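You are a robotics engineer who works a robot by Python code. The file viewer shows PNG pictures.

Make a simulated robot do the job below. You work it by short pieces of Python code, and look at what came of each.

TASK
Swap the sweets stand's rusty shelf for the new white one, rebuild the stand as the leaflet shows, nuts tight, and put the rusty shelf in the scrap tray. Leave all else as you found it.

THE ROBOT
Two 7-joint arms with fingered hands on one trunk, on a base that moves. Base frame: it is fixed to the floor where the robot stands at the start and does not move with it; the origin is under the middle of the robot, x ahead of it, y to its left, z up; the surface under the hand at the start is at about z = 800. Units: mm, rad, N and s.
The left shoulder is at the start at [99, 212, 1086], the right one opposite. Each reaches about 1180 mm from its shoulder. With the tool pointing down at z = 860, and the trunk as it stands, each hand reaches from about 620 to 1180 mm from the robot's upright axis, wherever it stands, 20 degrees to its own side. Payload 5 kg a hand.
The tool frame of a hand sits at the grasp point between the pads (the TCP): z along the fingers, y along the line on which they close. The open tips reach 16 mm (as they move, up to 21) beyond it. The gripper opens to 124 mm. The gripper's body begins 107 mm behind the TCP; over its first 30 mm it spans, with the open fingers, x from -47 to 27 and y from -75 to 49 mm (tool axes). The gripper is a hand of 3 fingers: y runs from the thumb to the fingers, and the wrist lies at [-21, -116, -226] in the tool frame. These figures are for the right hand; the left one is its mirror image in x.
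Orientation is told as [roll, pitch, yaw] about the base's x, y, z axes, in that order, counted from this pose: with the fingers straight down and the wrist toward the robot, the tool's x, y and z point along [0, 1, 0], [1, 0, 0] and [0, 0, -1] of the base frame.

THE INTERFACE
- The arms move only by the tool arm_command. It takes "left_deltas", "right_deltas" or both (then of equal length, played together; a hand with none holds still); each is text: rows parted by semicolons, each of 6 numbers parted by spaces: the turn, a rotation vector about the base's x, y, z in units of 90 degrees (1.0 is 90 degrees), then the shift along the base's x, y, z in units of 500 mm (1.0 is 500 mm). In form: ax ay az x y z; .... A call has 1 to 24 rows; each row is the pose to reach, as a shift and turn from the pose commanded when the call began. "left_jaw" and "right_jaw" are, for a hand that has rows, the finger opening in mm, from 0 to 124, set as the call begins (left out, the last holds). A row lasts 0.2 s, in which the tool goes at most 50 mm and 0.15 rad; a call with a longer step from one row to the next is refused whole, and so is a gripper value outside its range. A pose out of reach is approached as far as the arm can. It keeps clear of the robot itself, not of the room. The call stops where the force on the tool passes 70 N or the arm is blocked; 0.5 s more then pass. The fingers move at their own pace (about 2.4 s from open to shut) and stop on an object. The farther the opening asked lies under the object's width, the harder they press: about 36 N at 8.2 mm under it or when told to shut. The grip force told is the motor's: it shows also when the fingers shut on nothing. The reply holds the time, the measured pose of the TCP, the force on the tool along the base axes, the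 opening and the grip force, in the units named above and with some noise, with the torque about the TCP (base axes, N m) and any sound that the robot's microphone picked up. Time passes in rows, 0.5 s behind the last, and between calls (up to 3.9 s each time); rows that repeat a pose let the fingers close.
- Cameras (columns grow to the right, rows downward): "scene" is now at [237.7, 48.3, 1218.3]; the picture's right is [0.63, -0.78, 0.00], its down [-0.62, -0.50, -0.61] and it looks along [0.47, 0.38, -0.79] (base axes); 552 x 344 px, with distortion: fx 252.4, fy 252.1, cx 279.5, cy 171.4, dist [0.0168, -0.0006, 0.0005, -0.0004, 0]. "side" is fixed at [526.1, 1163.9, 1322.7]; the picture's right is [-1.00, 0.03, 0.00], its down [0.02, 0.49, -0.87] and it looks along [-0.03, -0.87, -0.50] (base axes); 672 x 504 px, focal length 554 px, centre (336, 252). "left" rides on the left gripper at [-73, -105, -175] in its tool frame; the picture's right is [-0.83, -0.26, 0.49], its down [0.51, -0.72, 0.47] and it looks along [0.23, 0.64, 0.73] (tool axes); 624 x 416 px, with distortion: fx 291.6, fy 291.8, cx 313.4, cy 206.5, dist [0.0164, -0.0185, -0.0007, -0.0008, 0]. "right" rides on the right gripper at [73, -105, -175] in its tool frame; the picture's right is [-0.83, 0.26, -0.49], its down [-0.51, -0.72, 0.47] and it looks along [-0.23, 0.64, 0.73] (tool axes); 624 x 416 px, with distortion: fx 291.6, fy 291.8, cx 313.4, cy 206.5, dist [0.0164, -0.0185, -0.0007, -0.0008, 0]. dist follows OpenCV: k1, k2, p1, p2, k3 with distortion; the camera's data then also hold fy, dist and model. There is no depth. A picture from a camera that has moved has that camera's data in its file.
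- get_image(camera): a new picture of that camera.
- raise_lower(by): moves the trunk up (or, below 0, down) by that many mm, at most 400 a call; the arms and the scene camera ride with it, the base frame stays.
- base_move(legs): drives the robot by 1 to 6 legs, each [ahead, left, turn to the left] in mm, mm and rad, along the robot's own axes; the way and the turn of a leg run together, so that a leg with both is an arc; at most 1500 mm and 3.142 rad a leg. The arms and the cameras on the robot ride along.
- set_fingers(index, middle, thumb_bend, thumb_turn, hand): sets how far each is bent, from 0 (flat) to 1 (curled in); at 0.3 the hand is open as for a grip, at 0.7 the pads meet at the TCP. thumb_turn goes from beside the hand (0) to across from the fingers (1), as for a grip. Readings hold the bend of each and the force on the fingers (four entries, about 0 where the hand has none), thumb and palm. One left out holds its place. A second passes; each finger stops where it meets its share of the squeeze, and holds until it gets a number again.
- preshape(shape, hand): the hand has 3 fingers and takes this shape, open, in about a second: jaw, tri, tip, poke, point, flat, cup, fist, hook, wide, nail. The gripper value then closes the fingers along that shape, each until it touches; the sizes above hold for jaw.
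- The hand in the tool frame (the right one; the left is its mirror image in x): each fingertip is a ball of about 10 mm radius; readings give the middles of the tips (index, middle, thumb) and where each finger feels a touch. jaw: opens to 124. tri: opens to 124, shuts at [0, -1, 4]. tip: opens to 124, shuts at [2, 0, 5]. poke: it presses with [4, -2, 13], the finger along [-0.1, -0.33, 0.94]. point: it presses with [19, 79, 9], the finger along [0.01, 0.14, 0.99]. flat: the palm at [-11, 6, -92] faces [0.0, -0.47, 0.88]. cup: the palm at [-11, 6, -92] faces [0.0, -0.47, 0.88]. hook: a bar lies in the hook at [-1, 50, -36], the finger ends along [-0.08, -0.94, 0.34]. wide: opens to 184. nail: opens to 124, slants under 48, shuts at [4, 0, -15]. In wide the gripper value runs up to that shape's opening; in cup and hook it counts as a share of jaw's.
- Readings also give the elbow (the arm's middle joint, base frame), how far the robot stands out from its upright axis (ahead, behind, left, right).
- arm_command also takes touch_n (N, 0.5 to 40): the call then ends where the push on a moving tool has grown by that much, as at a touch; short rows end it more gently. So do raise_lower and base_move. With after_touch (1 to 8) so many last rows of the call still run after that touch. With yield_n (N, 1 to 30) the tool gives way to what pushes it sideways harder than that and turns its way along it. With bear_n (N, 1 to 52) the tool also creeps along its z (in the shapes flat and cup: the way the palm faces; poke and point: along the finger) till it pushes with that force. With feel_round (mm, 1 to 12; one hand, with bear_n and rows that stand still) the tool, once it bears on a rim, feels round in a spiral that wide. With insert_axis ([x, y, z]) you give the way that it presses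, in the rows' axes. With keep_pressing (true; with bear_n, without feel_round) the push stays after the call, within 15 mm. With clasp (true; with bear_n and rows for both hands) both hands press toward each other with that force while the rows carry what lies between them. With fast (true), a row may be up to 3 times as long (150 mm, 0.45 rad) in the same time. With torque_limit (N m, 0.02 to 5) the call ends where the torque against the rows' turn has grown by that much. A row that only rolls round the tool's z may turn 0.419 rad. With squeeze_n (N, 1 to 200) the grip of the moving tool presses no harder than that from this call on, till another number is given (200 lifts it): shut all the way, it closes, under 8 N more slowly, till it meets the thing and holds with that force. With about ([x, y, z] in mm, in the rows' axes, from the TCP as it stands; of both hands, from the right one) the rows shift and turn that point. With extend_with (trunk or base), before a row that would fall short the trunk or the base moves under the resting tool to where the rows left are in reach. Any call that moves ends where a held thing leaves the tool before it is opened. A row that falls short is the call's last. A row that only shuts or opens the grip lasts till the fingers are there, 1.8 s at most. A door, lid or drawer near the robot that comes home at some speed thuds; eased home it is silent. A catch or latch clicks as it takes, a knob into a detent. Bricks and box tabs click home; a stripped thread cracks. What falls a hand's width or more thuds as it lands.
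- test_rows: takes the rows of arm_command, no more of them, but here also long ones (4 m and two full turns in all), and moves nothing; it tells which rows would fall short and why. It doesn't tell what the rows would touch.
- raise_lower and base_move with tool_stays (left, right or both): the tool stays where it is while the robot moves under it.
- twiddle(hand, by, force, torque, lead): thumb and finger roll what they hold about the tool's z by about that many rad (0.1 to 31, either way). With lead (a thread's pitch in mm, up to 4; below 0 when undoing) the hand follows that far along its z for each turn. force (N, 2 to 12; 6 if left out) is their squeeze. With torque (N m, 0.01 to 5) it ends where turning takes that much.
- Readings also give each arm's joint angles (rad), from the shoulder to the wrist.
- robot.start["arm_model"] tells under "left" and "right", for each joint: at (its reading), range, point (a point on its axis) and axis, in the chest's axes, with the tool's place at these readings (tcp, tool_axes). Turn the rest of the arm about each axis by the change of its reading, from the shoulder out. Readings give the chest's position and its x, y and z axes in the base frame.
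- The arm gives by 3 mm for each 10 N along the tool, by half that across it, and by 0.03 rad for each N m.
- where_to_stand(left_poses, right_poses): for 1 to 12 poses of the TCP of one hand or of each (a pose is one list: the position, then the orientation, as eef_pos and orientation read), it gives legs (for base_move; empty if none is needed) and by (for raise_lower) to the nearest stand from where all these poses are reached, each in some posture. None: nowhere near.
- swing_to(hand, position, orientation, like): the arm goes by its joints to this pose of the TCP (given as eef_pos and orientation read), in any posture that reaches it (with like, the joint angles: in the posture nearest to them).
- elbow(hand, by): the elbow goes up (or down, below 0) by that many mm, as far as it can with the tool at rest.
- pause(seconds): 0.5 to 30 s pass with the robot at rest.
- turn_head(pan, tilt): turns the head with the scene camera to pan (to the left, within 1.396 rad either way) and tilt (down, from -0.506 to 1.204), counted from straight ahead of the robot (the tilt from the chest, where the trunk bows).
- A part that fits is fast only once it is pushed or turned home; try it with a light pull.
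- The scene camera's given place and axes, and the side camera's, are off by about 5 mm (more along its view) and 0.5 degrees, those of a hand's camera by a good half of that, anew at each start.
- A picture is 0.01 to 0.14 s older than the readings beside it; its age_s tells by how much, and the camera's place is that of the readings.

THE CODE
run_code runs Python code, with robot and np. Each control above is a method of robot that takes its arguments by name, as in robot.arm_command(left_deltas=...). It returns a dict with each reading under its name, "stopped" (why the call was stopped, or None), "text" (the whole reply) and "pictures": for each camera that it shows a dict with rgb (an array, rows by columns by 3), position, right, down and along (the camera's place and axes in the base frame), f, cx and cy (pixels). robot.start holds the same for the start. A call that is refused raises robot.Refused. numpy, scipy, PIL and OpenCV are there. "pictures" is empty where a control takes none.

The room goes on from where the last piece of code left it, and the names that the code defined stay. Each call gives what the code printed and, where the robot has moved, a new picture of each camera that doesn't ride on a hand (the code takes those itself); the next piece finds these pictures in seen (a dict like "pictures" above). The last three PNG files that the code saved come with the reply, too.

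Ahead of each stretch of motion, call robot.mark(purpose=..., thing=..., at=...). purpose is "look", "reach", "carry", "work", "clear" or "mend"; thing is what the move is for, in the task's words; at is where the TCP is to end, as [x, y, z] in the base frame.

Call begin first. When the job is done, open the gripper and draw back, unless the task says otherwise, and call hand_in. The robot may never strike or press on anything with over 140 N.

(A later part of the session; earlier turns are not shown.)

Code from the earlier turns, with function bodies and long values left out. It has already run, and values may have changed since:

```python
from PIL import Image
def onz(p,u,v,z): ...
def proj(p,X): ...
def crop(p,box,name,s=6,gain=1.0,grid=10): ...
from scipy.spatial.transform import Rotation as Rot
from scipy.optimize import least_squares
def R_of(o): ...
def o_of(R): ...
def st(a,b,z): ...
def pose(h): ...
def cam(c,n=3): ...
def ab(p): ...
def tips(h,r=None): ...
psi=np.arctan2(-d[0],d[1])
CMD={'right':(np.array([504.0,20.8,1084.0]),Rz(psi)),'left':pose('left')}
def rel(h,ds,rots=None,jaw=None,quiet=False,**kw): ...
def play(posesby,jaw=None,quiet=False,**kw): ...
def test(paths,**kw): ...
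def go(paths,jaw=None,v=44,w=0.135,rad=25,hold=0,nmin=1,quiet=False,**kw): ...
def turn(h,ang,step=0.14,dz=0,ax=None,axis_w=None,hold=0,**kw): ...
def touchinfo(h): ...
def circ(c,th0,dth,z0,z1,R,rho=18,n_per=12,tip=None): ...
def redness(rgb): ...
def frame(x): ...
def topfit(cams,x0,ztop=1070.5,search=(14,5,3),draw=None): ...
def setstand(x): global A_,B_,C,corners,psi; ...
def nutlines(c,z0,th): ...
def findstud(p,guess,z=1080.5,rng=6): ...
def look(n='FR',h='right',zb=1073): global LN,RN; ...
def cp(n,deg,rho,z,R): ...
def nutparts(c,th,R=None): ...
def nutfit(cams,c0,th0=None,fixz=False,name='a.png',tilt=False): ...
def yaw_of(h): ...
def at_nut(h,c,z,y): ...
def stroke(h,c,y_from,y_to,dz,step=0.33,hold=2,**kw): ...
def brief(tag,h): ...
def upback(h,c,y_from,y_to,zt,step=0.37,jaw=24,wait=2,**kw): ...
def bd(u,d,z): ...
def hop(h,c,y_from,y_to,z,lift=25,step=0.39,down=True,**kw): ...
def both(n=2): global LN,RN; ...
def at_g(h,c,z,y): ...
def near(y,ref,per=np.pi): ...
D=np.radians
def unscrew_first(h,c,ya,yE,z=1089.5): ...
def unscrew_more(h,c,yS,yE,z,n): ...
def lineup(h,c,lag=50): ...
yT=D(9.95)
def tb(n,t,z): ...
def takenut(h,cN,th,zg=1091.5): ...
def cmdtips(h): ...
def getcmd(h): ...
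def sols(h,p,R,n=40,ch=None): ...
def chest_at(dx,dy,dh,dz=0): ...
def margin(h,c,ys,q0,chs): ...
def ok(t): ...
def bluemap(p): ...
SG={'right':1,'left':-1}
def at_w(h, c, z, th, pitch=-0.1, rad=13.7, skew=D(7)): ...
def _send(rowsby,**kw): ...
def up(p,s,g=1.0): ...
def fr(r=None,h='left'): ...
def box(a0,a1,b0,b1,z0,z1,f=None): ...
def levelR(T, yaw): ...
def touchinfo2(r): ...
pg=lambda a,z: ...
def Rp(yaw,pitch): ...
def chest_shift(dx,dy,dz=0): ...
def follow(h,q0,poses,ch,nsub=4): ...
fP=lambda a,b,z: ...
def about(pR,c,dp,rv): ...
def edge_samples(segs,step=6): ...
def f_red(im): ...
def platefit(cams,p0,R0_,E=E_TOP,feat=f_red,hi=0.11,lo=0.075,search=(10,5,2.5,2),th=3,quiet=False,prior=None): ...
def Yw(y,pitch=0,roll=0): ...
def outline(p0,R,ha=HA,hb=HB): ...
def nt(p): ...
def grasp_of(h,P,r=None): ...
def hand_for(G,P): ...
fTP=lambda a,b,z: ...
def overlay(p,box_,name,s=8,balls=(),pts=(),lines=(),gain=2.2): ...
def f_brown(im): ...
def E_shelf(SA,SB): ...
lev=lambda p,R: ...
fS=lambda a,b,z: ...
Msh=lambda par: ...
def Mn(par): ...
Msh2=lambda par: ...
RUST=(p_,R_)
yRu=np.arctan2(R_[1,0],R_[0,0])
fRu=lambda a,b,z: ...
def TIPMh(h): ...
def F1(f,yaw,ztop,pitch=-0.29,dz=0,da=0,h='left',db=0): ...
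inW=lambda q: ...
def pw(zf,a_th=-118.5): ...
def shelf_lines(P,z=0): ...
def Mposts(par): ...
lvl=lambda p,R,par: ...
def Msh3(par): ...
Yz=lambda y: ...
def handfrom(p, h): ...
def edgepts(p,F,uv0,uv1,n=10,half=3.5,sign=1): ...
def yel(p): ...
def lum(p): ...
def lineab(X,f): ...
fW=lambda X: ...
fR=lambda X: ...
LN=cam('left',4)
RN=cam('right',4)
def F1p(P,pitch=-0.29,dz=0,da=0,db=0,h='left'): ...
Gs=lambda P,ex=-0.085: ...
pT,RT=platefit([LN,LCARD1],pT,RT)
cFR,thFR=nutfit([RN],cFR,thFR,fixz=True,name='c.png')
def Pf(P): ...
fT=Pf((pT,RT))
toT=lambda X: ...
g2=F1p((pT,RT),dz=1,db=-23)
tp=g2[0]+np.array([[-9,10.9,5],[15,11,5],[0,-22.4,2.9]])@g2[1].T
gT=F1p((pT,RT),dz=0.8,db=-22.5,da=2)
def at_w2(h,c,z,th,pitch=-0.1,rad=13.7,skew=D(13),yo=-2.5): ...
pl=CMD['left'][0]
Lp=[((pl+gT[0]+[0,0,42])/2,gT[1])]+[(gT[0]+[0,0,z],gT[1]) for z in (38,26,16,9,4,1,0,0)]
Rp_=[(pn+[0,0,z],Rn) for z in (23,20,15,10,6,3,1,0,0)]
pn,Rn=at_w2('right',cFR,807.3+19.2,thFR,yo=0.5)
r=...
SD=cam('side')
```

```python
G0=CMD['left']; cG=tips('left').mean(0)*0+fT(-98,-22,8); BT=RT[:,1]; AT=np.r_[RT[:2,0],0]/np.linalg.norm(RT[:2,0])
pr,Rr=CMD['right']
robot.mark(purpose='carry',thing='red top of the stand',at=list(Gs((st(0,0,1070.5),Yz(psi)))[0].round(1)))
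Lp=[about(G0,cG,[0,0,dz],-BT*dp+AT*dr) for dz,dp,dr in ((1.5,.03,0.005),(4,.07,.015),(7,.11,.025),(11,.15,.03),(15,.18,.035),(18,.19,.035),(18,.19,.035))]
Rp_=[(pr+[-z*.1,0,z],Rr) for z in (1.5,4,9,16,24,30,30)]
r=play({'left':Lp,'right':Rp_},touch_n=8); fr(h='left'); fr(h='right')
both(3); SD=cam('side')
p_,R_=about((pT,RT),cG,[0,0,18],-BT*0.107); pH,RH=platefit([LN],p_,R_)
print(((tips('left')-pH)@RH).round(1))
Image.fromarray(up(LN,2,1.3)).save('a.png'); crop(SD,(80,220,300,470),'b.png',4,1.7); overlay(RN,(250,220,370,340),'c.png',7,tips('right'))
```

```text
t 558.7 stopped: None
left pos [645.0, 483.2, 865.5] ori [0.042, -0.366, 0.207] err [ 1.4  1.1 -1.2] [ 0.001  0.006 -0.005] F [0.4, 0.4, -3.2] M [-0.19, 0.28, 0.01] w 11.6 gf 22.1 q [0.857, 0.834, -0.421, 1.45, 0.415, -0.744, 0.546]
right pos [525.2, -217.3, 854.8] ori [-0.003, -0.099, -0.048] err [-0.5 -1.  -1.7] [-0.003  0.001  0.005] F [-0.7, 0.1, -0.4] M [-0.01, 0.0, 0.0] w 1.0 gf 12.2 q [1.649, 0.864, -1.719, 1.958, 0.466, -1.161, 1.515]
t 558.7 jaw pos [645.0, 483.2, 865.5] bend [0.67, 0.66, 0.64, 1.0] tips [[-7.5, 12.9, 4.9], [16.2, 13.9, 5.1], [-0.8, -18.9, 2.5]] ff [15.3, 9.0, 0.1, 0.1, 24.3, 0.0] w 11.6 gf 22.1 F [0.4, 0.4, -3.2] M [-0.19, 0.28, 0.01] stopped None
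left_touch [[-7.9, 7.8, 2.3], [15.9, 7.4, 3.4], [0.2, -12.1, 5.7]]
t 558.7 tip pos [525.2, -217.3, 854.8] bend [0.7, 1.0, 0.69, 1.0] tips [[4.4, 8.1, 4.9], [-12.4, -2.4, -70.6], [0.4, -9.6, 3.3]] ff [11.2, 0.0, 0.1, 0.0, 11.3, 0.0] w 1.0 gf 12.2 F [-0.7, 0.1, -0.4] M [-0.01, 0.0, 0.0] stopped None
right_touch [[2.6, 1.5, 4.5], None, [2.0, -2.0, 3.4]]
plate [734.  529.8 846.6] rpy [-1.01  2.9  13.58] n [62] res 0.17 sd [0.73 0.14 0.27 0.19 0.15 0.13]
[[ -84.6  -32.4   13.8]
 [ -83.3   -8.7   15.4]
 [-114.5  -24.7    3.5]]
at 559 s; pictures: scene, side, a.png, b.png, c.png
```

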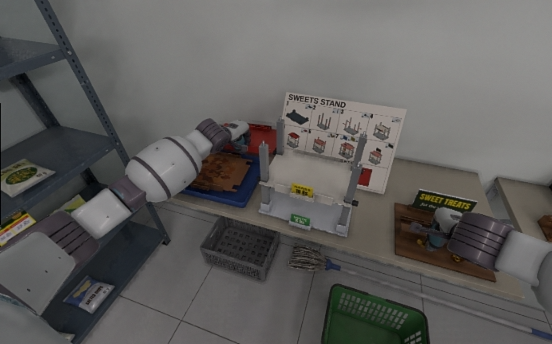

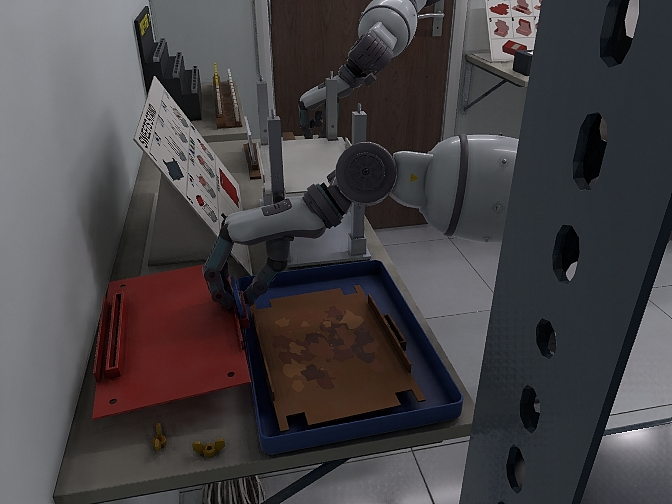

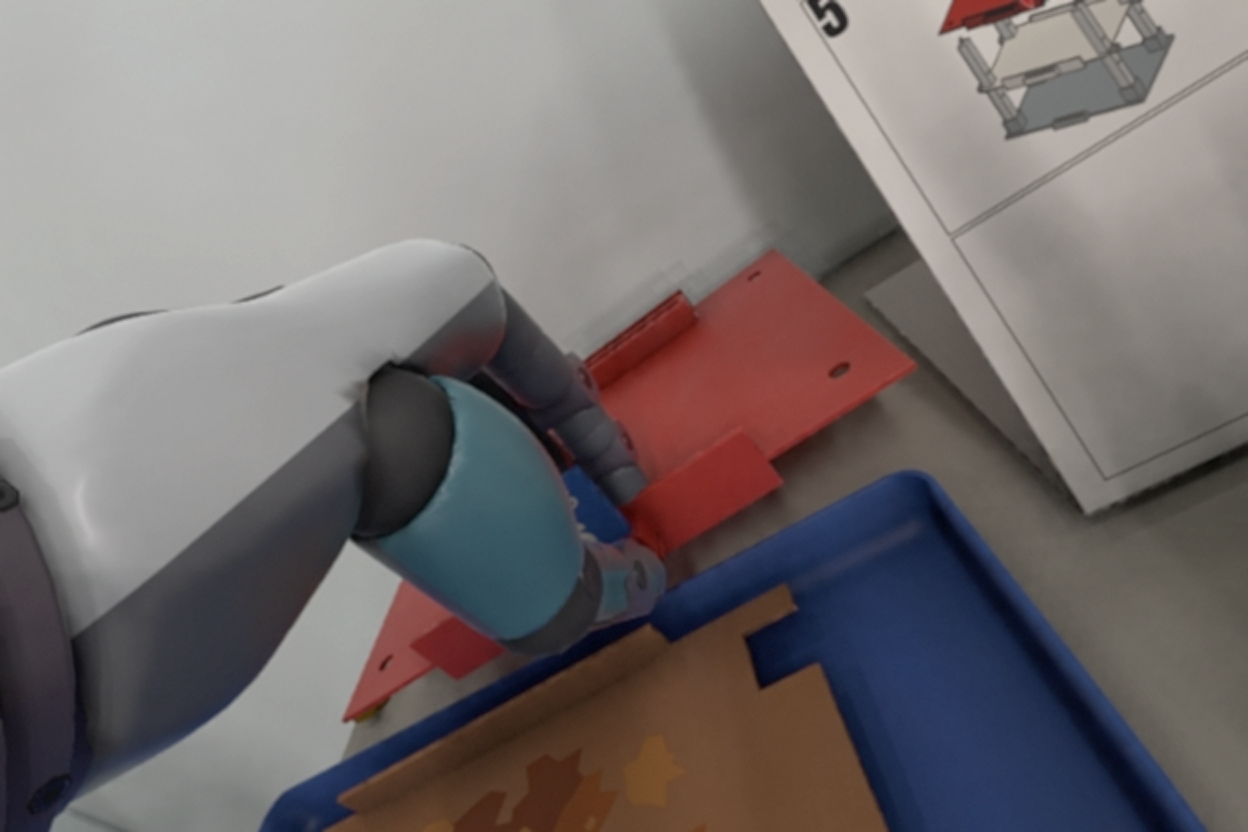

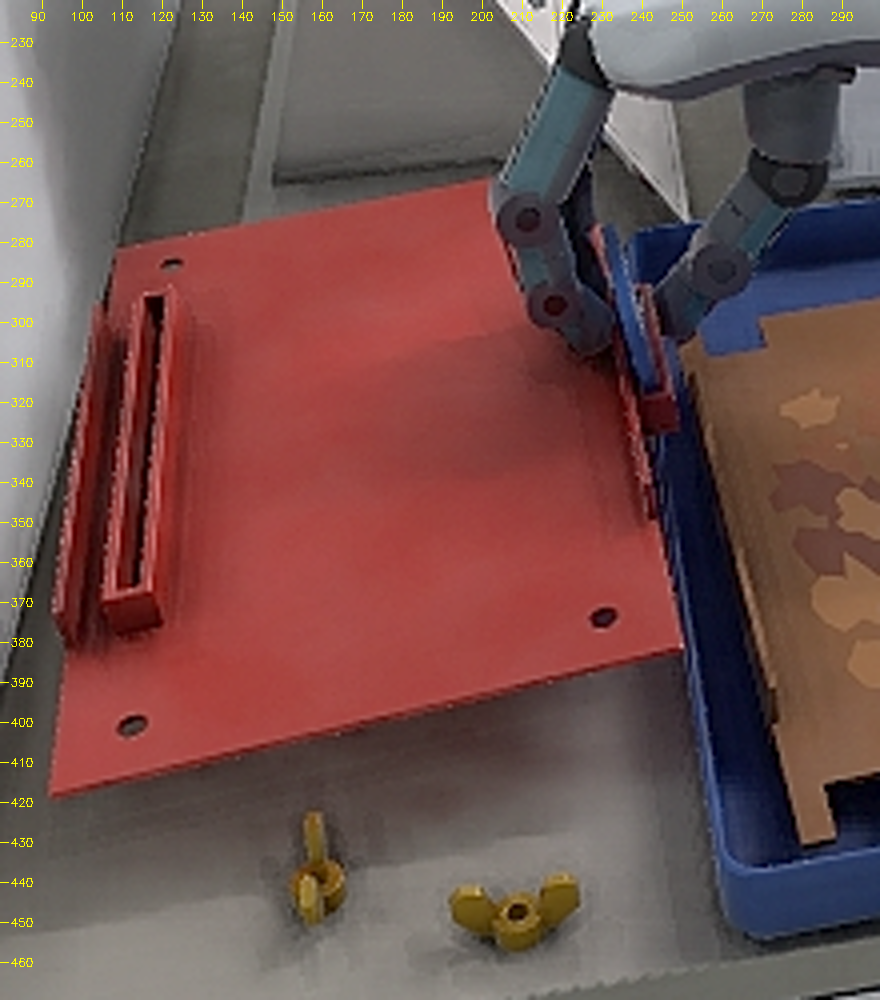

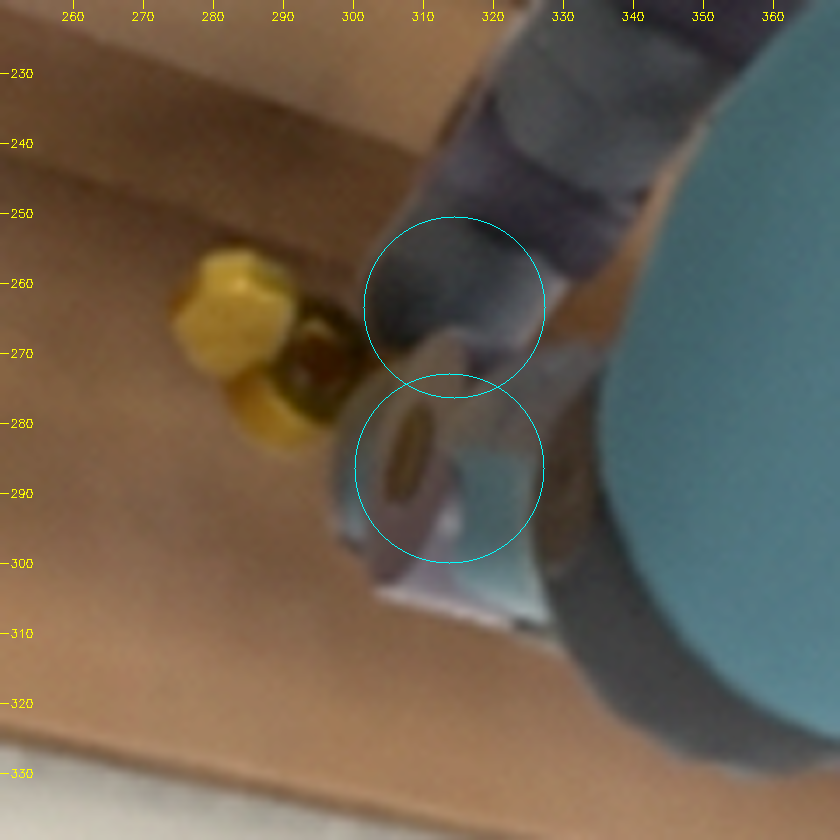

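```python
GT=grasp_of('left',(pH,RH)); LT0=LN
H=lambda p,y:hand_for(GT,(np.array(p,float),Yz(y)))
print(nt(pH))
way=[H(tb(812,398,885),yT+0.03),H(tb(800,402,960),yT),H(tb(640,410,1110),yT),H(tb(575,250,1122),yT),H(st(0,0,1122),psi),H(st(0,0,1098),psi),H(st(0,0,1070),psi)]
print(o_of(way[-1][1]))
if ok(test({'left':way})):
    r=go({'left':way[:1]},v=14,w=0.03,nmin=4); fr(h='left')
    LN=cam('left',3); pp,Rq=pose('left'); pH,RH=platefit([LN],pp+Rq@GT[0],Rq@GT[1])
    G2=grasp_of('left',(pH,RH)); print(G2[0]-GT[0],np.degrees(Rot.from_matrix(G2[1]@GT[1].T).as_rotvec()))
    d=np.abs(LN['rgb'].astype(int)-LT0['rgb']).astype(np.uint8); Image.fromarray(np.vstack([LT0['rgb'][100:380,150:480],LN['rgb'][100:380,150:480]]).astype(np.uint8)).resize((660,1120)).save('a.png')
```

```text
[814.5 395.  846.6]
[ 0.06297518 -0.41597071  0.11090919]
['every row is in reach']
t 560.0 stopped: None
left pos [640.1, 488.4, 896.9] ori [0.067, -0.419, 0.16] err [ 0.3  0.1 -1.6] [ 0.004 -0.002 -0.004] F [0.1, 0.3, -2.5] M [-0.14, 0.33, 0.0] w 11.7 gf 22.8 q [0.841, 0.878, -0.403, 1.503, 0.433, -0.712, 0.527]
t 560.0 jaw pos [640.1, 488.4, 896.9] bend [0.67, 0.66, 0.64, 1.0] tips [[-7.5, 12.9, 4.9], [16.2, 13.9, 5.1], [-0.8, -18.9, 2.5]] ff [15.5, 9.9, 0.0, 0.1, 25.3, 0.1] w 11.7 gf 22.8 F [0.1, 0.3, -2.5] M [-0.14, 0.33, 0.0] stopped None
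left_touch [[-8.0, 8.5, 1.8], [15.7, 7.3, 3.1], [0.1, -11.9, 5.7]]
plate [732.7 533.6 884.9] rpy [ 0.03 -0.33 11.46] n [64] res 0.17 sd [0.59 0.13 0.21 0.16 0.14 0.14]
[ 1.2217641   1.67137573 -0.35271676] [-0.14586766 -0.15514403 -0.07414576]
at 560 s; pictures: scene, side, a.png
```

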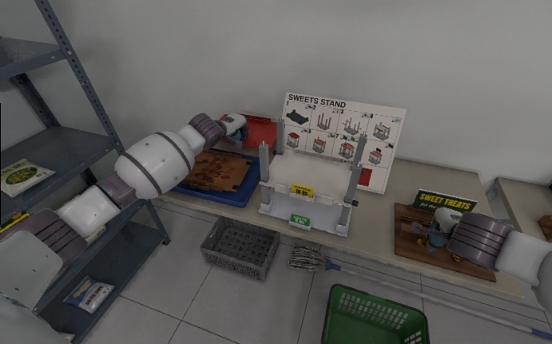

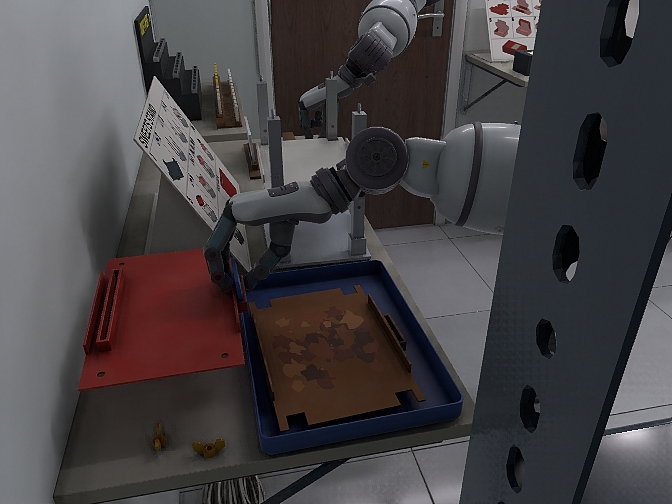

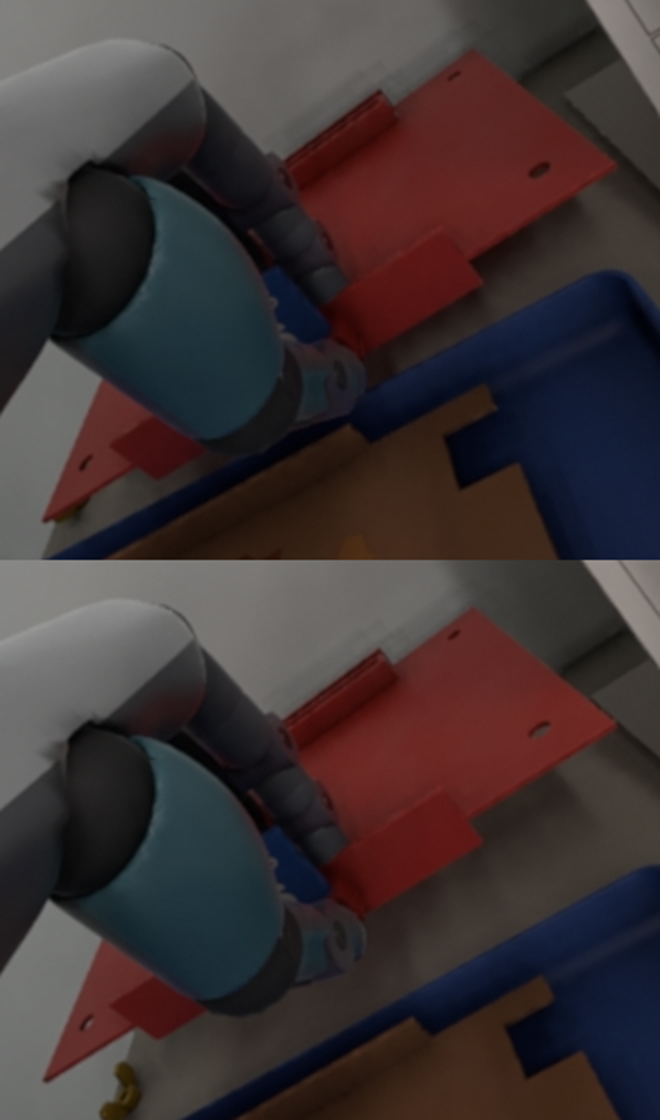

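```python
GT=((GT[0]+G2[0])/2,G2[1])
way=[H(tb(800,402,960),yT),H(tb(640,410,1110),yT),H(tb(575,250,1122),yT),H(st(0,0,1122),psi),H(st(0,0,1098),psi)]
Rw=Rp(psi-0.1,-0.1)
P={'left':way,'right':[(CMD['right'][0]+[-15,0,90],Rr),(st(-75,-265,1060),Rw)]}
if ok(test(P)):
    r=go(P,v=27,w=0.06,hold=2); fr(h='left'); fr(h='right')
    both(4); SD=cam('side',4); SC=cam('scene',4)
    Image.fromarray(up(LN,2,1.3)).save('a.png'); crop(SD,(230,30,420,170),'b.png',6,1.5); Image.fromarray(up(RN,2,1.3)).save('c.png')
```

```text
['every row is in reach']
t 566.6 stopped: None
left pos [449.2, 116.5, 1113.1] ori [0.069, -0.412, 0.102] err [2.  0.8 2. ] [ 0.002  0.002 -0.007] F [0.0, -0.6, -3.3] M [-0.17, 0.32, -0.05] w 12.2 gf 22.6 q [1.096, 0.709, -0.67, 2.382, 0.216, -1.737, 0.908]
right pos [505.9, -118.1, 1059.9] ori [-0.005, -0.096, 0.048] err [-0.6 -0.3 -0.1] [-0.005  0.004 -0.002] F [-0.5, 0.4, -0.9] M [0.03, 0.02, -0.02] w 0.0 gf 11.7 q [1.909, 0.754, -1.588, 2.087, 0.798, -1.393, 1.407]
t 566.6 jaw pos [449.2, 116.5, 1113.1] bend [0.68, 0.67, 0.64, 1.0] tips [[-7.4, 12.7, 4.8], [16.0, 14.4, 4.9], [-0.1, -21.1, 3.9]] ff [14.9, 9.9, 0.1, 0.0, 24.8, 0.0] w 12.2 gf 22.6 F [-0.11, -0.27, -3.75] M [-0.17, 0.32, -0.05] stopped None
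left_touch [[-6.4, 6.8, 1.7], [15.5, 7.1, 3.3], [-0.6, -13.1, 6.3]]
t 566.6 tip pos [505.9, -118.1, 1059.9] bend [0.68, 1.0, 0.7, 1.0] tips [[2.9, 9.7, 6.5], [-12.4, -2.4, -70.6], [0.4, -9.6, 3.3]] ff [10.9, 0.1, 0.0, 0.0, 10.9, 0.1] w 0.0 gf 11.7 F [0.06, 0.1, 0.07] M [0.03, 0.02, -0.02] stopped None
right_touch [[2.7, 1.9, 5.2], None, [1.9, -2.3, 3.7]]
at 567 s; pictures: scene, side, a.png, b.png, c.png
```

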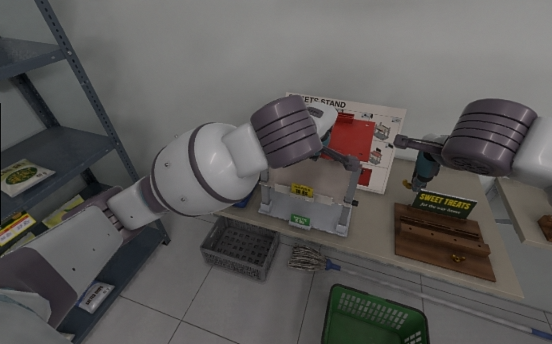

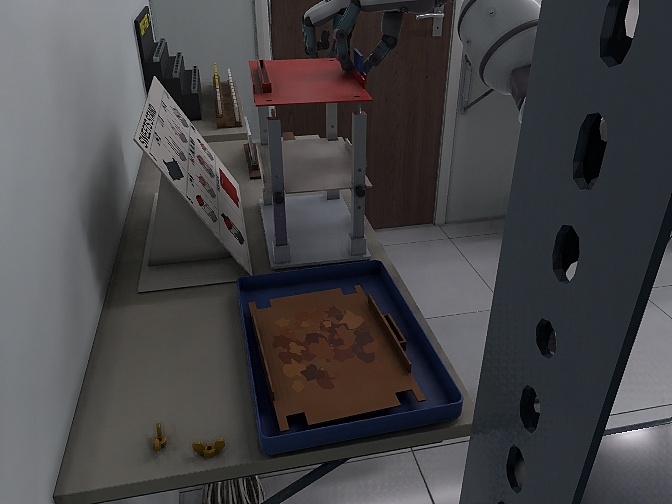

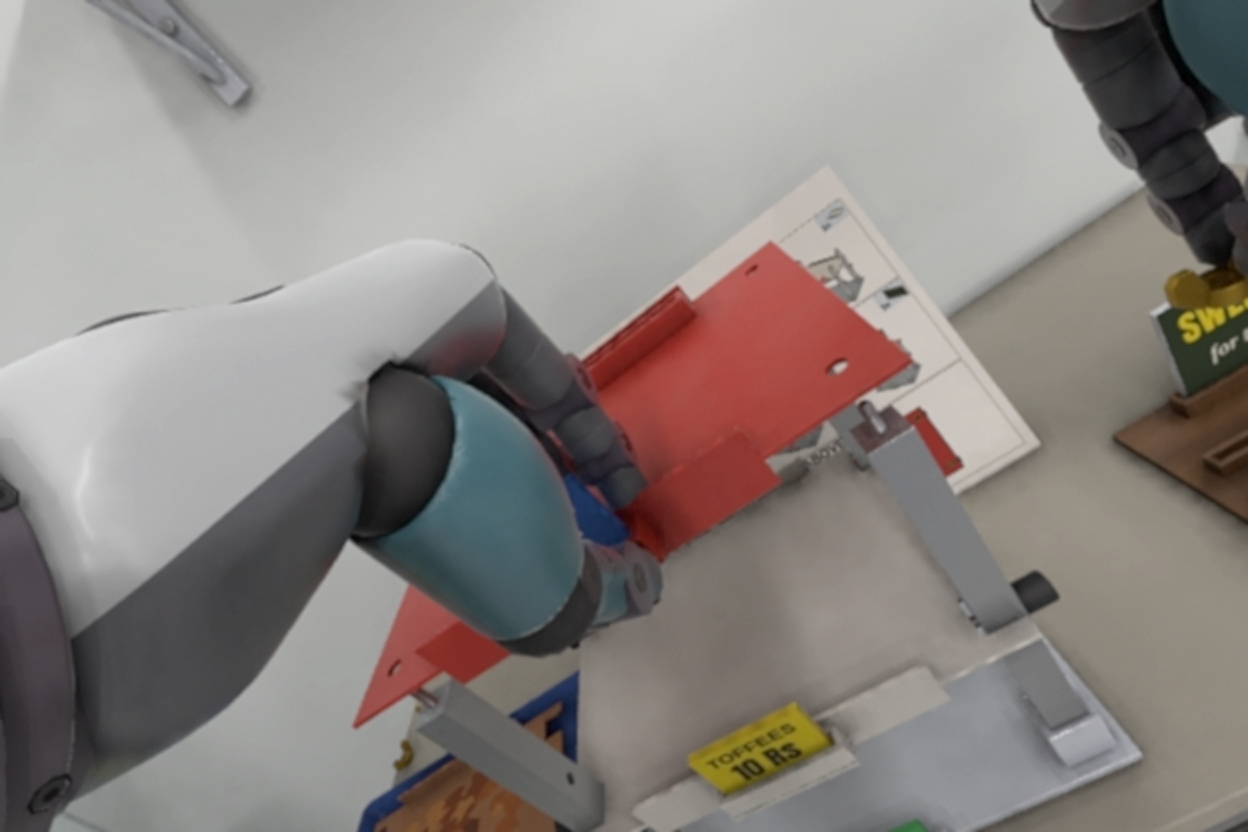

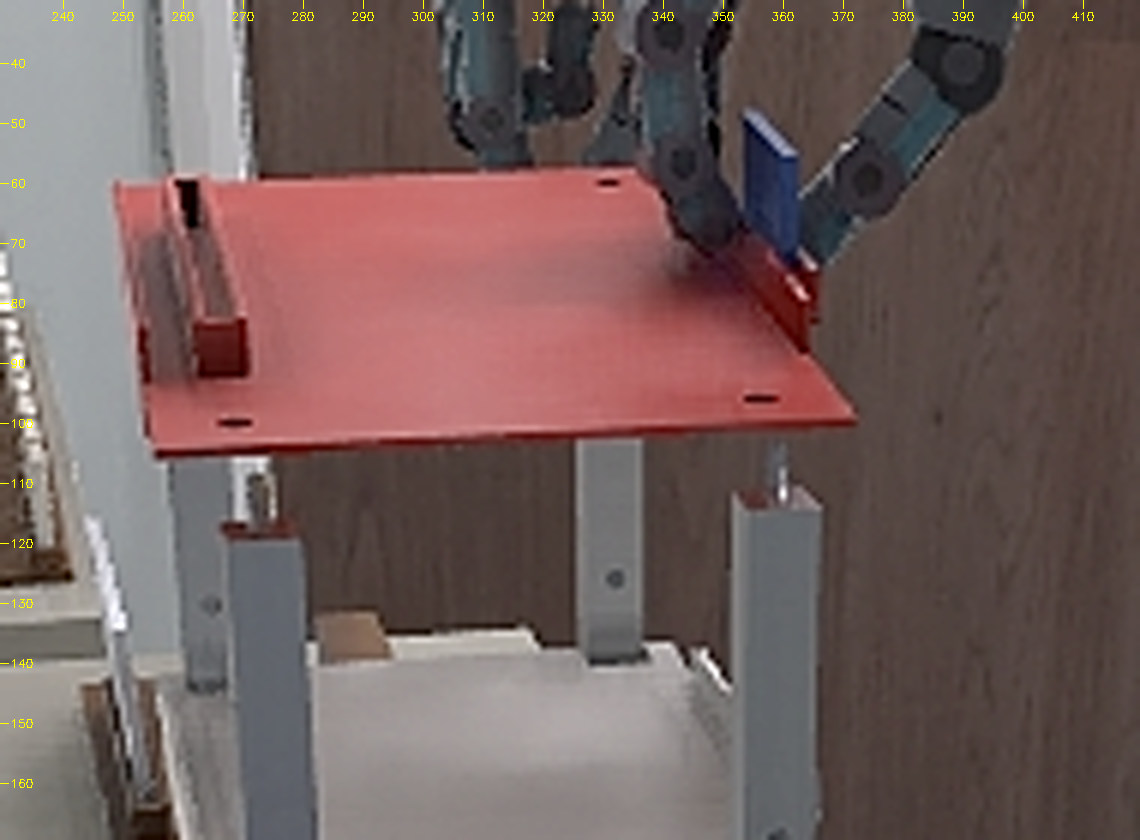

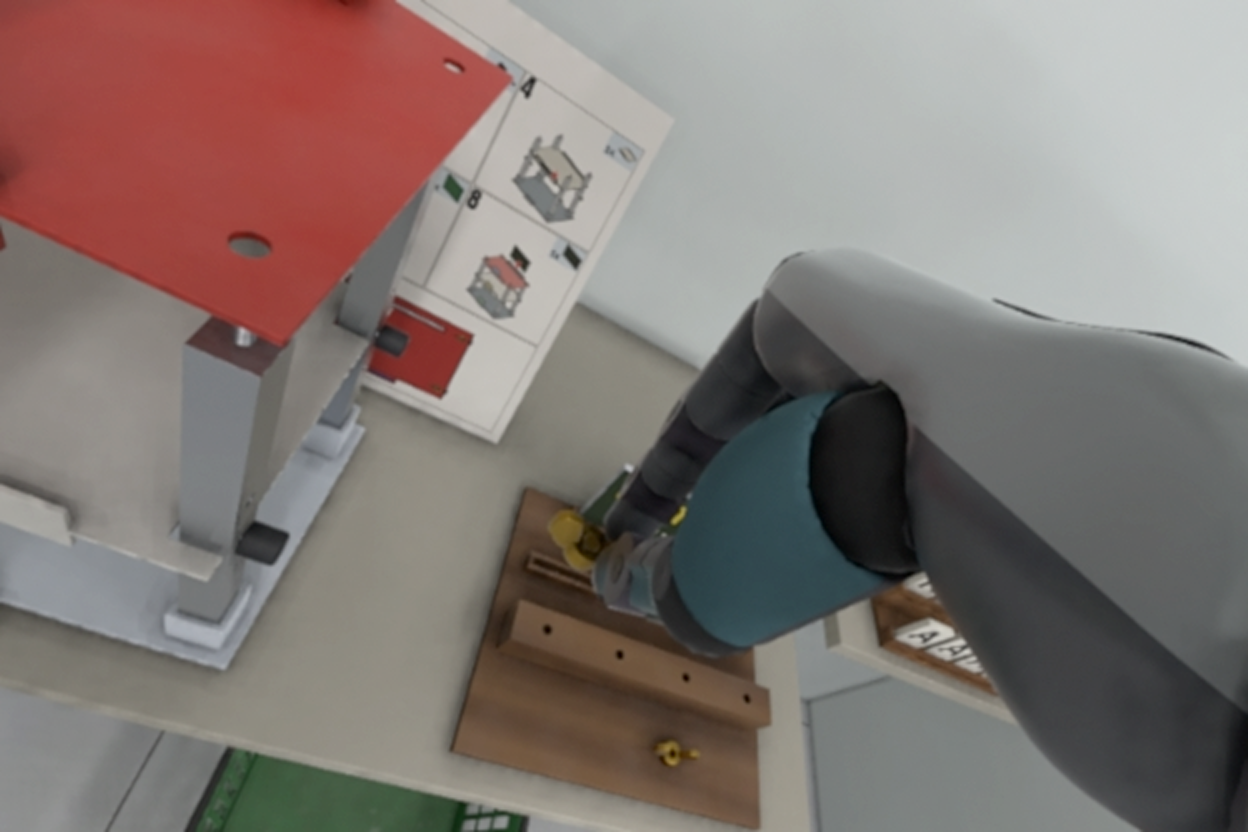

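```python
pp,Rq=pose('left'); pH,RH=platefit([LN],pp+Rq@GT[0],Rq@GT[1]); print(ab(pH))
pH,RH=platefit([LN,SD,RN],pH,RH); print(ab(pH))
HO={'FR':(-69.3,-125.2),'FL':(-69.3,125.2),'BR':(69.3,-125.2),'BL':(69.3,125.2)}
def circ(c,R,r): return [c+R@np.array([r*np.cos(t),r*np.sin(t),0]) for t in np.linspace(0,2*np.pi,17)]
def standlines(P=None):
    L=[]
    for k,(a,b) in HO.items():
        L+=[[st(a+i*10,b+j*10,1067.5) for i,j in ((1,1),(1,-1),(-1,-1),(-1,1),(1,1))],circ(st(a,b,1067.5),np.eye(3),3),circ(st(a,b,1083),np.eye(3),2)]
        if P is not None: L.append(circ(P[0]+P[1]@np.array([a,b,0]),P[1],4.5))
    return L
def panel(p,X,w,s,L,gain=1.5):
    u,v=proj(p,X)[0].round().astype(int); b=(max(u-w,0),max(v-w,0),max(u-w,0)+2*w,max(v-w,0)+2*w)
    i1=crop(p,b,'tmp.png',s,gain,grid=5); i2=overlay(p,b,'tmp.png',s,lines=L,gain=gain); return np.vstack([i1,i2])
L=standlines((pH,RH))
Image.fromarray(np.hstack([panel(LN,st(*HO['FR'],1080),30,10,L),panel(LN,st(*HO['FL'],1080),30,10,L)])).save('a.png')
Image.fromarray(np.hstack([panel(SD,st(*HO['BL'],1082),15,20,L),panel(SD,st(*HO['FL'],1082),15,20,L)])).save('b.png')
Image.fromarray(panel(RN,st(*HO['FR'],1080),50,6,L)).save('c.png')
```

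```text
plate [ 544.4  154.4 1097.8] rpy [-1.94 -0.34  7.64] n [62] res 0.13 sd [0.62 0.14 0.22 0.15 0.15 0.15]
[   3.    -1.5 1097.8]
plate [ 542.5  154.7 1099.1] rpy [-2.27 -0.25  7.57] n [63, 85, 40] res 0.55 sd [0.25 0.08 0.13 0.06 0.09 0.06]
[ 1.2000e+00 -9.0000e-01  1.0991e+03]
at 567 s; pictures: b.png, tmp.png, c.png
```

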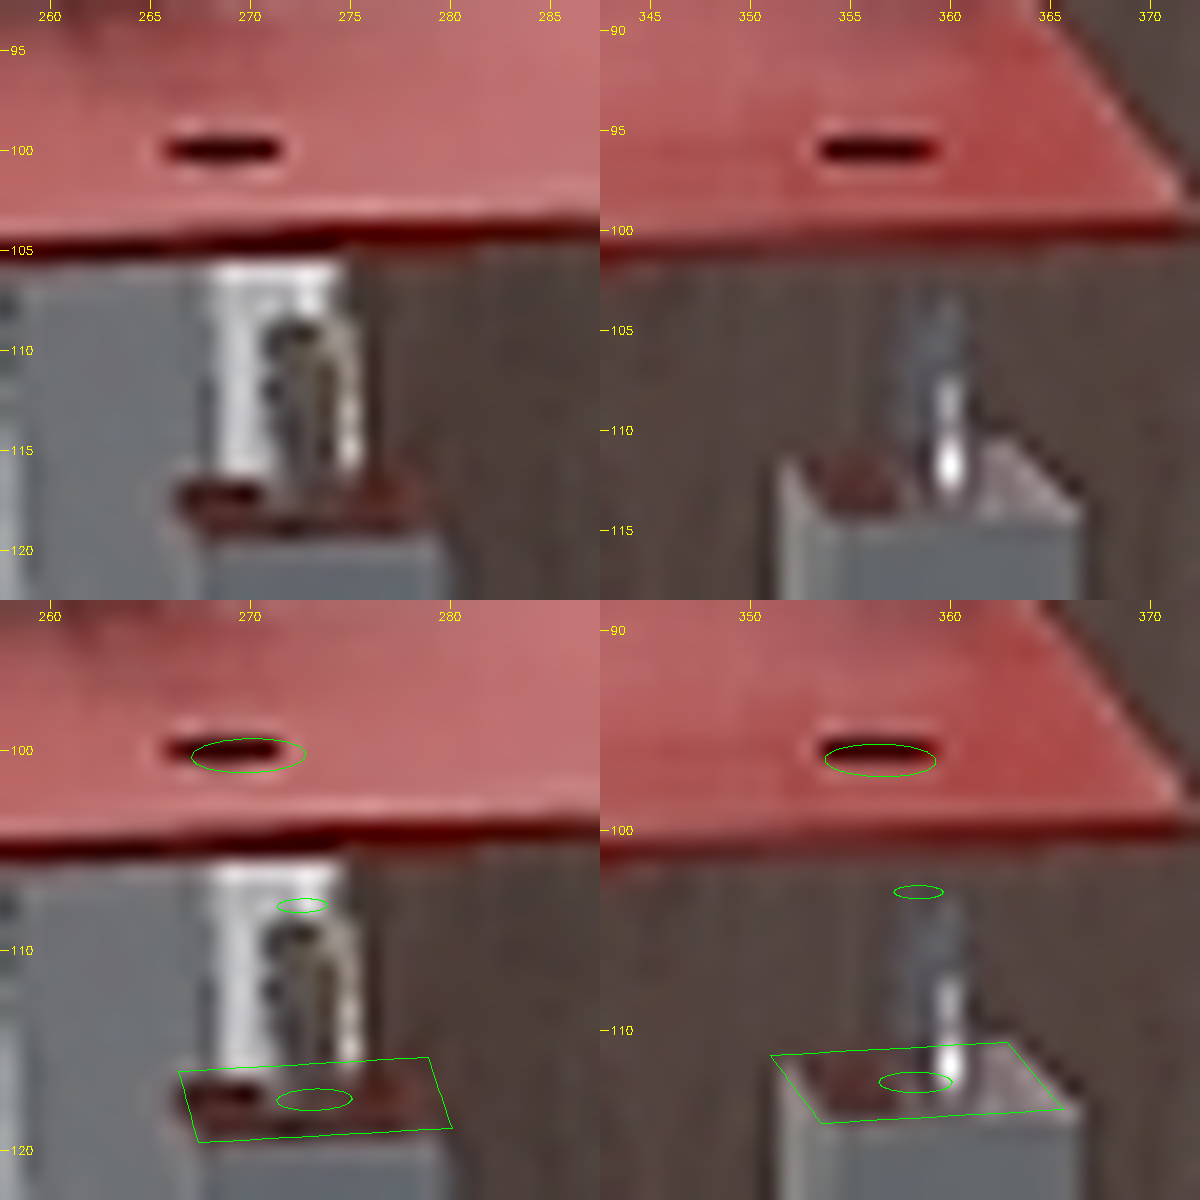

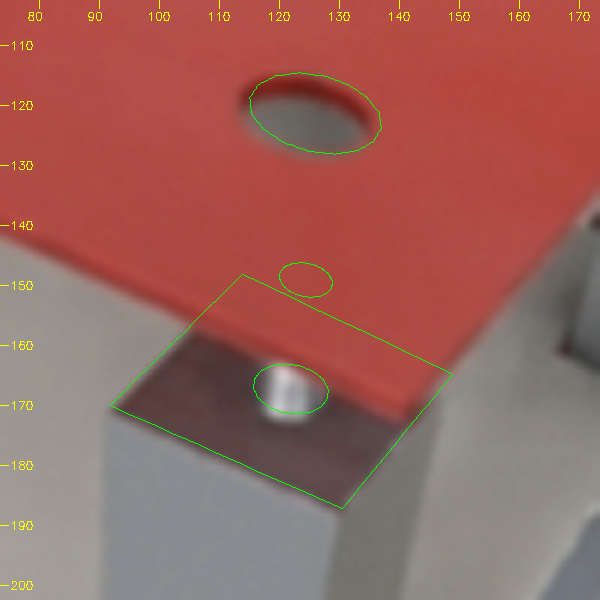

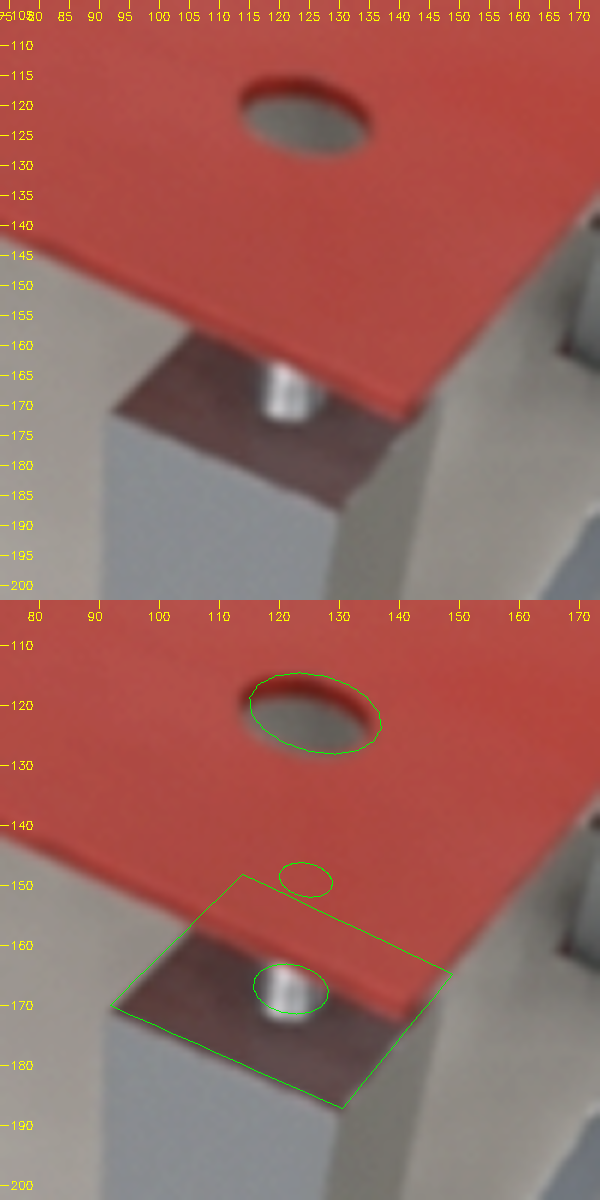

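View /workdir/runs/start0/a.png

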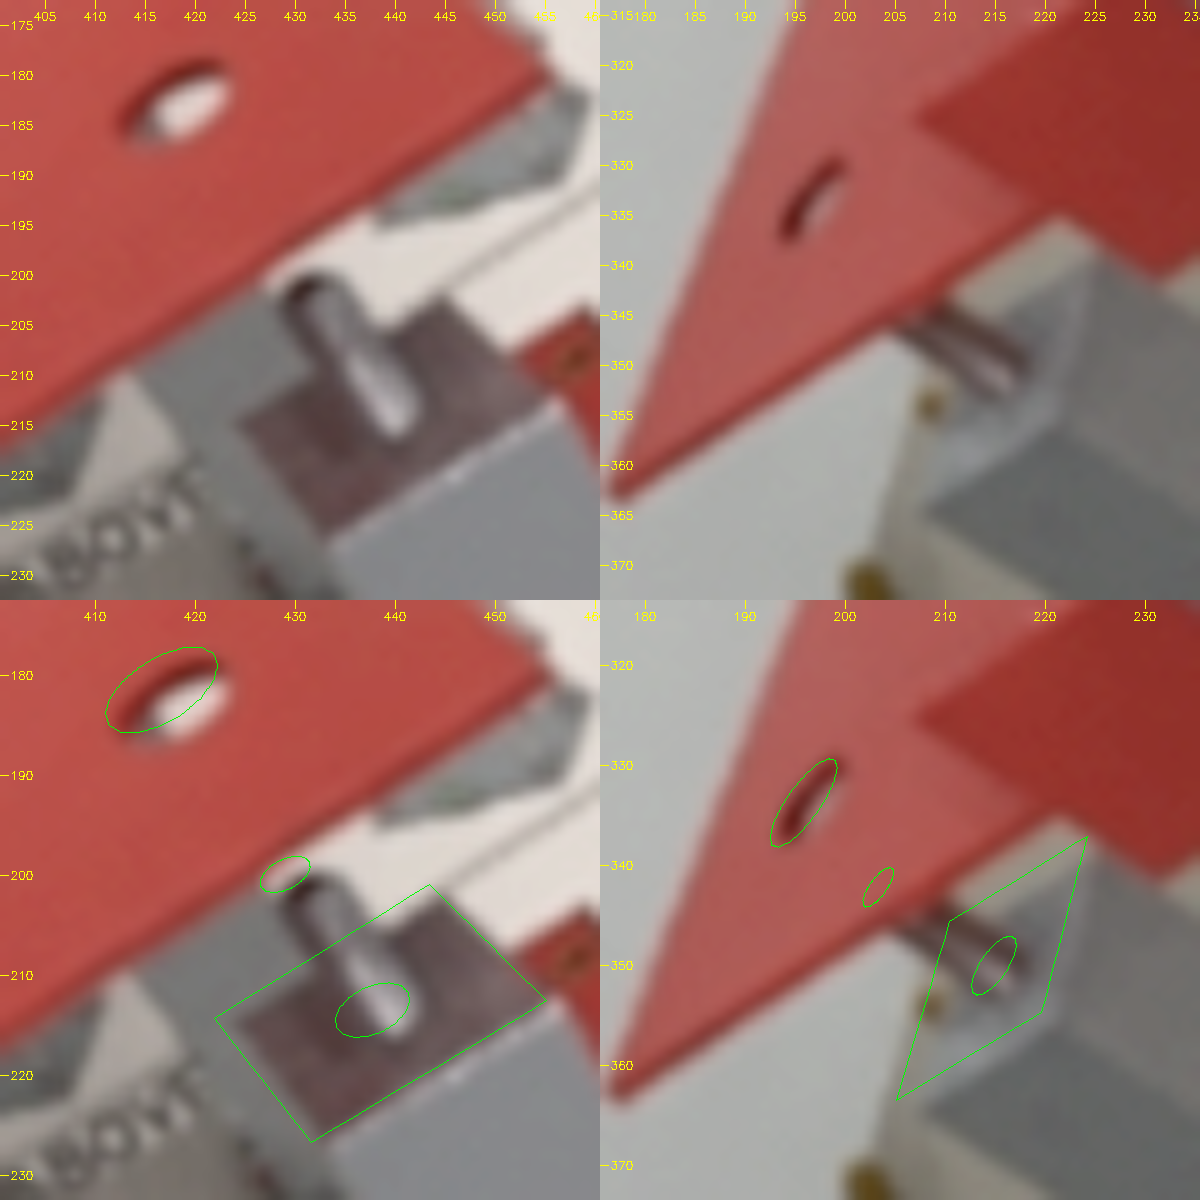

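```python
def blob(p,u,v,w=5,thr=None):
    u,v=int(round(u)),int(round(v)); im=p['rgb'][v-w:v+w+1,u-w:u+w+1].astype(float); bg=np.median(np.r_[im[0],im[-1],im[:,0],im[:,-1]],0)
    d=np.linalg.norm(im-bg,axis=2); m=np.clip(d/(0.45*d.max()),0,1); m[m<.35]=0; yy,xx=np.mgrid[-w:w+1,-w:w+1]
    return u+(xx*m).sum()/m.sum(),v+(yy*m).sum()/m.sum()
def relfit(obsP,obsS,P0,cams):
    def f(x):
        R=Rot.from_rotvec(x[3:6]/100).as_matrix()@P0[1]; p=P0[0]+x[:3]; res=[]
        for i,c in enumerate(cams):
            e=x[6+6*i:12+6*i]; dR=Rot.from_rotvec(e[3:]*0.004).as_matrix()
            T=lambda X:c['position']+dR@(X-c['position'])+e[:3]*1.2
            for cc,X,uv,sg in obsP:
                if cc is c: res+=list((proj(c,T(p+R@np.array(X,float)))[0]-uv)/sg)
            for cc,X,uv,sg in obsS:
                if cc is c: res+=list((proj(c,T(st(*X)))[0]-uv)/sg)
        return np.r_[res,x[6:],x[:6]/10]
    s=least_squares(f,np.zeros(6+6*len(cams))); x=s.x; R=Rot.from_rotvec(x[3:6]/100).as_matrix()@P0[1]; p=P0[0]+x[:3]
    sd=np.sqrt(np.diag(np.linalg.inv(s.jac.T@s.jac)))[:6]
    print('ab',ab(p),'rpy rel',Rot.from_matrix(Yz(psi).T@R).as_euler('xyz',degrees=True).round(2),'sd',sd.round(2),'maxres',np.abs(s.fun).max().round(1))
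    for k,(a,b) in HO.items(): print(k,(ab(p+R@np.array([a,b,0]))-[a,b,0]).round(1),end='  ')
    print(); return p,R
h3=lambda k:(*HO[k],0); pc=lambda k,i,j:(HO[k][0]+10*i,HO[k][1]+10*j,1067.5)
bBR=blob(LN,376,135); bRN=blob(RN,227,33,8); bS=blob(SD,331,60,3); print(bBR,bRN,bS,blob(LN,418,183,9),blob(RN,125,122,15),blob(SD,269,100,3),blob(LN,197,334,6))
obsP=[(LN,h3('FR'),(418.0,182.8),.4),(LN,h3('FL'),(197,334),.5),(LN,h3('BR'),bBR,.5),(SD,h3('BL'),(268.7,100),.3),(SD,h3('FL'),(356.3,96),.3),(SD,h3('FR'),bS,.4),(RN,h3('FR'),(124.7,122),.5),(RN,h3('BR'),bRN,.5),
      (RN,(-91.3,-144.3,0),(142,169.5),1),(LN,(-91.3,-144.3,0),(455.5,178),.8),(LN,(-91.3,144.3,0),(176.5,361.5),.8)]
obsS=[(LN,pc('FR',1,1),(424,215),.5),(LN,pc('FR',1,-1),(445,202.3),.5),(LN,pc('FR',-1,-1),(457,212.7),.7),(LN,pc('FR',-1,1),(433.3,226.8),.5),(LN,pc('FL',-1,1),(207,364.5),.7),(LN,pc('FL',-1,-1),(221.5,355.5),.7),(LN,pc('FL',1,-1),(225,338.5),.7),
      (SD,pc('BL',0,0),(273.1,117.7),.3),(SD,pc('FL',0,0),(358.9,112.5),.3),(RN,pc('FR',-1,1),(92.3,171),.5),(RN,pc('FR',-1,-1),(130.7,187.8),.5),(RN,pc('FR',0,0),(122,168),.7)]
PH=relfit(obsP,obsS,(pH,RH),[LN,SD,RN])
```

```text
(np.float64(374.7277223270881), np.float64(133.73069881691208)) (np.float64(226.7417120670606), np.float64(32.3059842710668)) (np.float64(330.92112689325035), np.float64(58.521919333764686)) (np.float64(418.3302987351417), np.float64(182.88535128772557)) (np.float64(124.33279831320883), np.float64(121.99590162359381)) (np.float64(268.60663266838924), np.float64(99.76849305211037)) (np.float64(196.4600489141445), np.float64(333.45820673726075))
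ab [ 1.6000e+00 -8.0000e-01  1.0997e+03] rpy rel [-2.26 -0.65 -1.25] sd [0.32 0.27 0.31 0.19 0.32 0.18] maxres 2.2
FR [-1.1000e+00  9.0000e-01  1.1039e+03]  FL [4.500e+00 6.000e-01 1.094e+03]  BR [  -1.2   -2.1 1105.5]  BL [   4.4   -2.4 1095.6]
at 567 s; pictures: none, as the robot has not moved
```

```python
np.set_printoptions(suppress=True)
GT=grasp_of('left',PH)
tg=H(st(0,0,1089),psi); print(tg[0],o_of(tg[1]))
if ok(test({'left':[tg]})):
    r=go({'left':[H(st(0,0,1093),psi),tg]},v=4,w=0.012,hold=2,rad=2,touch_n=2.5); fr(h='left')
    both(4); SD=cam('side',4)
    pp,Rq=pose('left'); PH=(pp+Rq@GT[0],Rq@GT[1]); print(ab(PH[0]),Rot.from_matrix(Yz(psi).T@PH[1]).as_euler('xyz',degrees=True).round(2))
    pH,RH=platefit([LN],*PH); print(ab(pH))
    L=standlines(PH)
    Image.fromarray(np.hstack([panel(SD,st(*HO['BL'],1080),15,20,L),panel(SD,st(*HO['FL'],1080),15,20,L)])).save('t1.png')
    ims=[np.hstack([panel(LN,st(*HO['FR'],1080),30,10,L),panel(LN,st(*HO['FL'],1080),30,10,L)]),np.hstack([panel(SD,st(*HO['BL'],1080),15,20,L),panel(SD,st(*HO['FL'],1080),15,20,L)]),panel(RN,st(*HO['FR'],1076),50,6,L)]
    for n_,im in zip('abc',ims): Image.fromarray(im).save(n_+'.png')
```

```text
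[ 448.55822692  114.44832535 1102.42381597] [ 0.11143739 -0.39927447  0.10732095]
['every row is in reach']
t 568.6 stopped: None
left pos [449.2, 114.4, 1102.6] ori [0.11, -0.402, 0.102] err [ 0.6 -0.   0.2] [-0.001 -0.003 -0.006] F [0.0, 0.8, -3.8] M [-0.1, 0.31, -0.04] w 12.1 gf 23.0 q [1.112, 0.702, -0.709, 2.375, 0.192, -1.772, 0.901]
t 568.6 jaw pos [449.2, 114.4, 1102.6] bend [0.68, 0.67, 0.64, 1.0] tips [[-7.4, 12.7, 4.8], [15.2, 13.7, 4.9], [0.9, -19.9, 2.6]] ff [12.9, 11.0, 0.0, 0.1, 23.9, 0.1] w 12.1 gf 23.0 F [-0.32, 0.09, -3.54] M [-0.1, 0.31, -0.04] stopped None
left_touch [[-6.8, 7.6, 2.1], [15.3, 7.9, 2.7], [0.5, -13.0, 5.7]]
[   0.8   -0.7 1089.4] [-0.08 -0.15 -0.34]
plate [ 542.8  152.  1087.8] rpy [-0.38  0.63  6.1 ] n [58] res 0.24 sd [0.68 0.13 0.26 0.16 0.18 0.14]
[   1.    -3.6 1087.8]
at 569 s; pictures: scene, side, a.png, b.png, c.png
```

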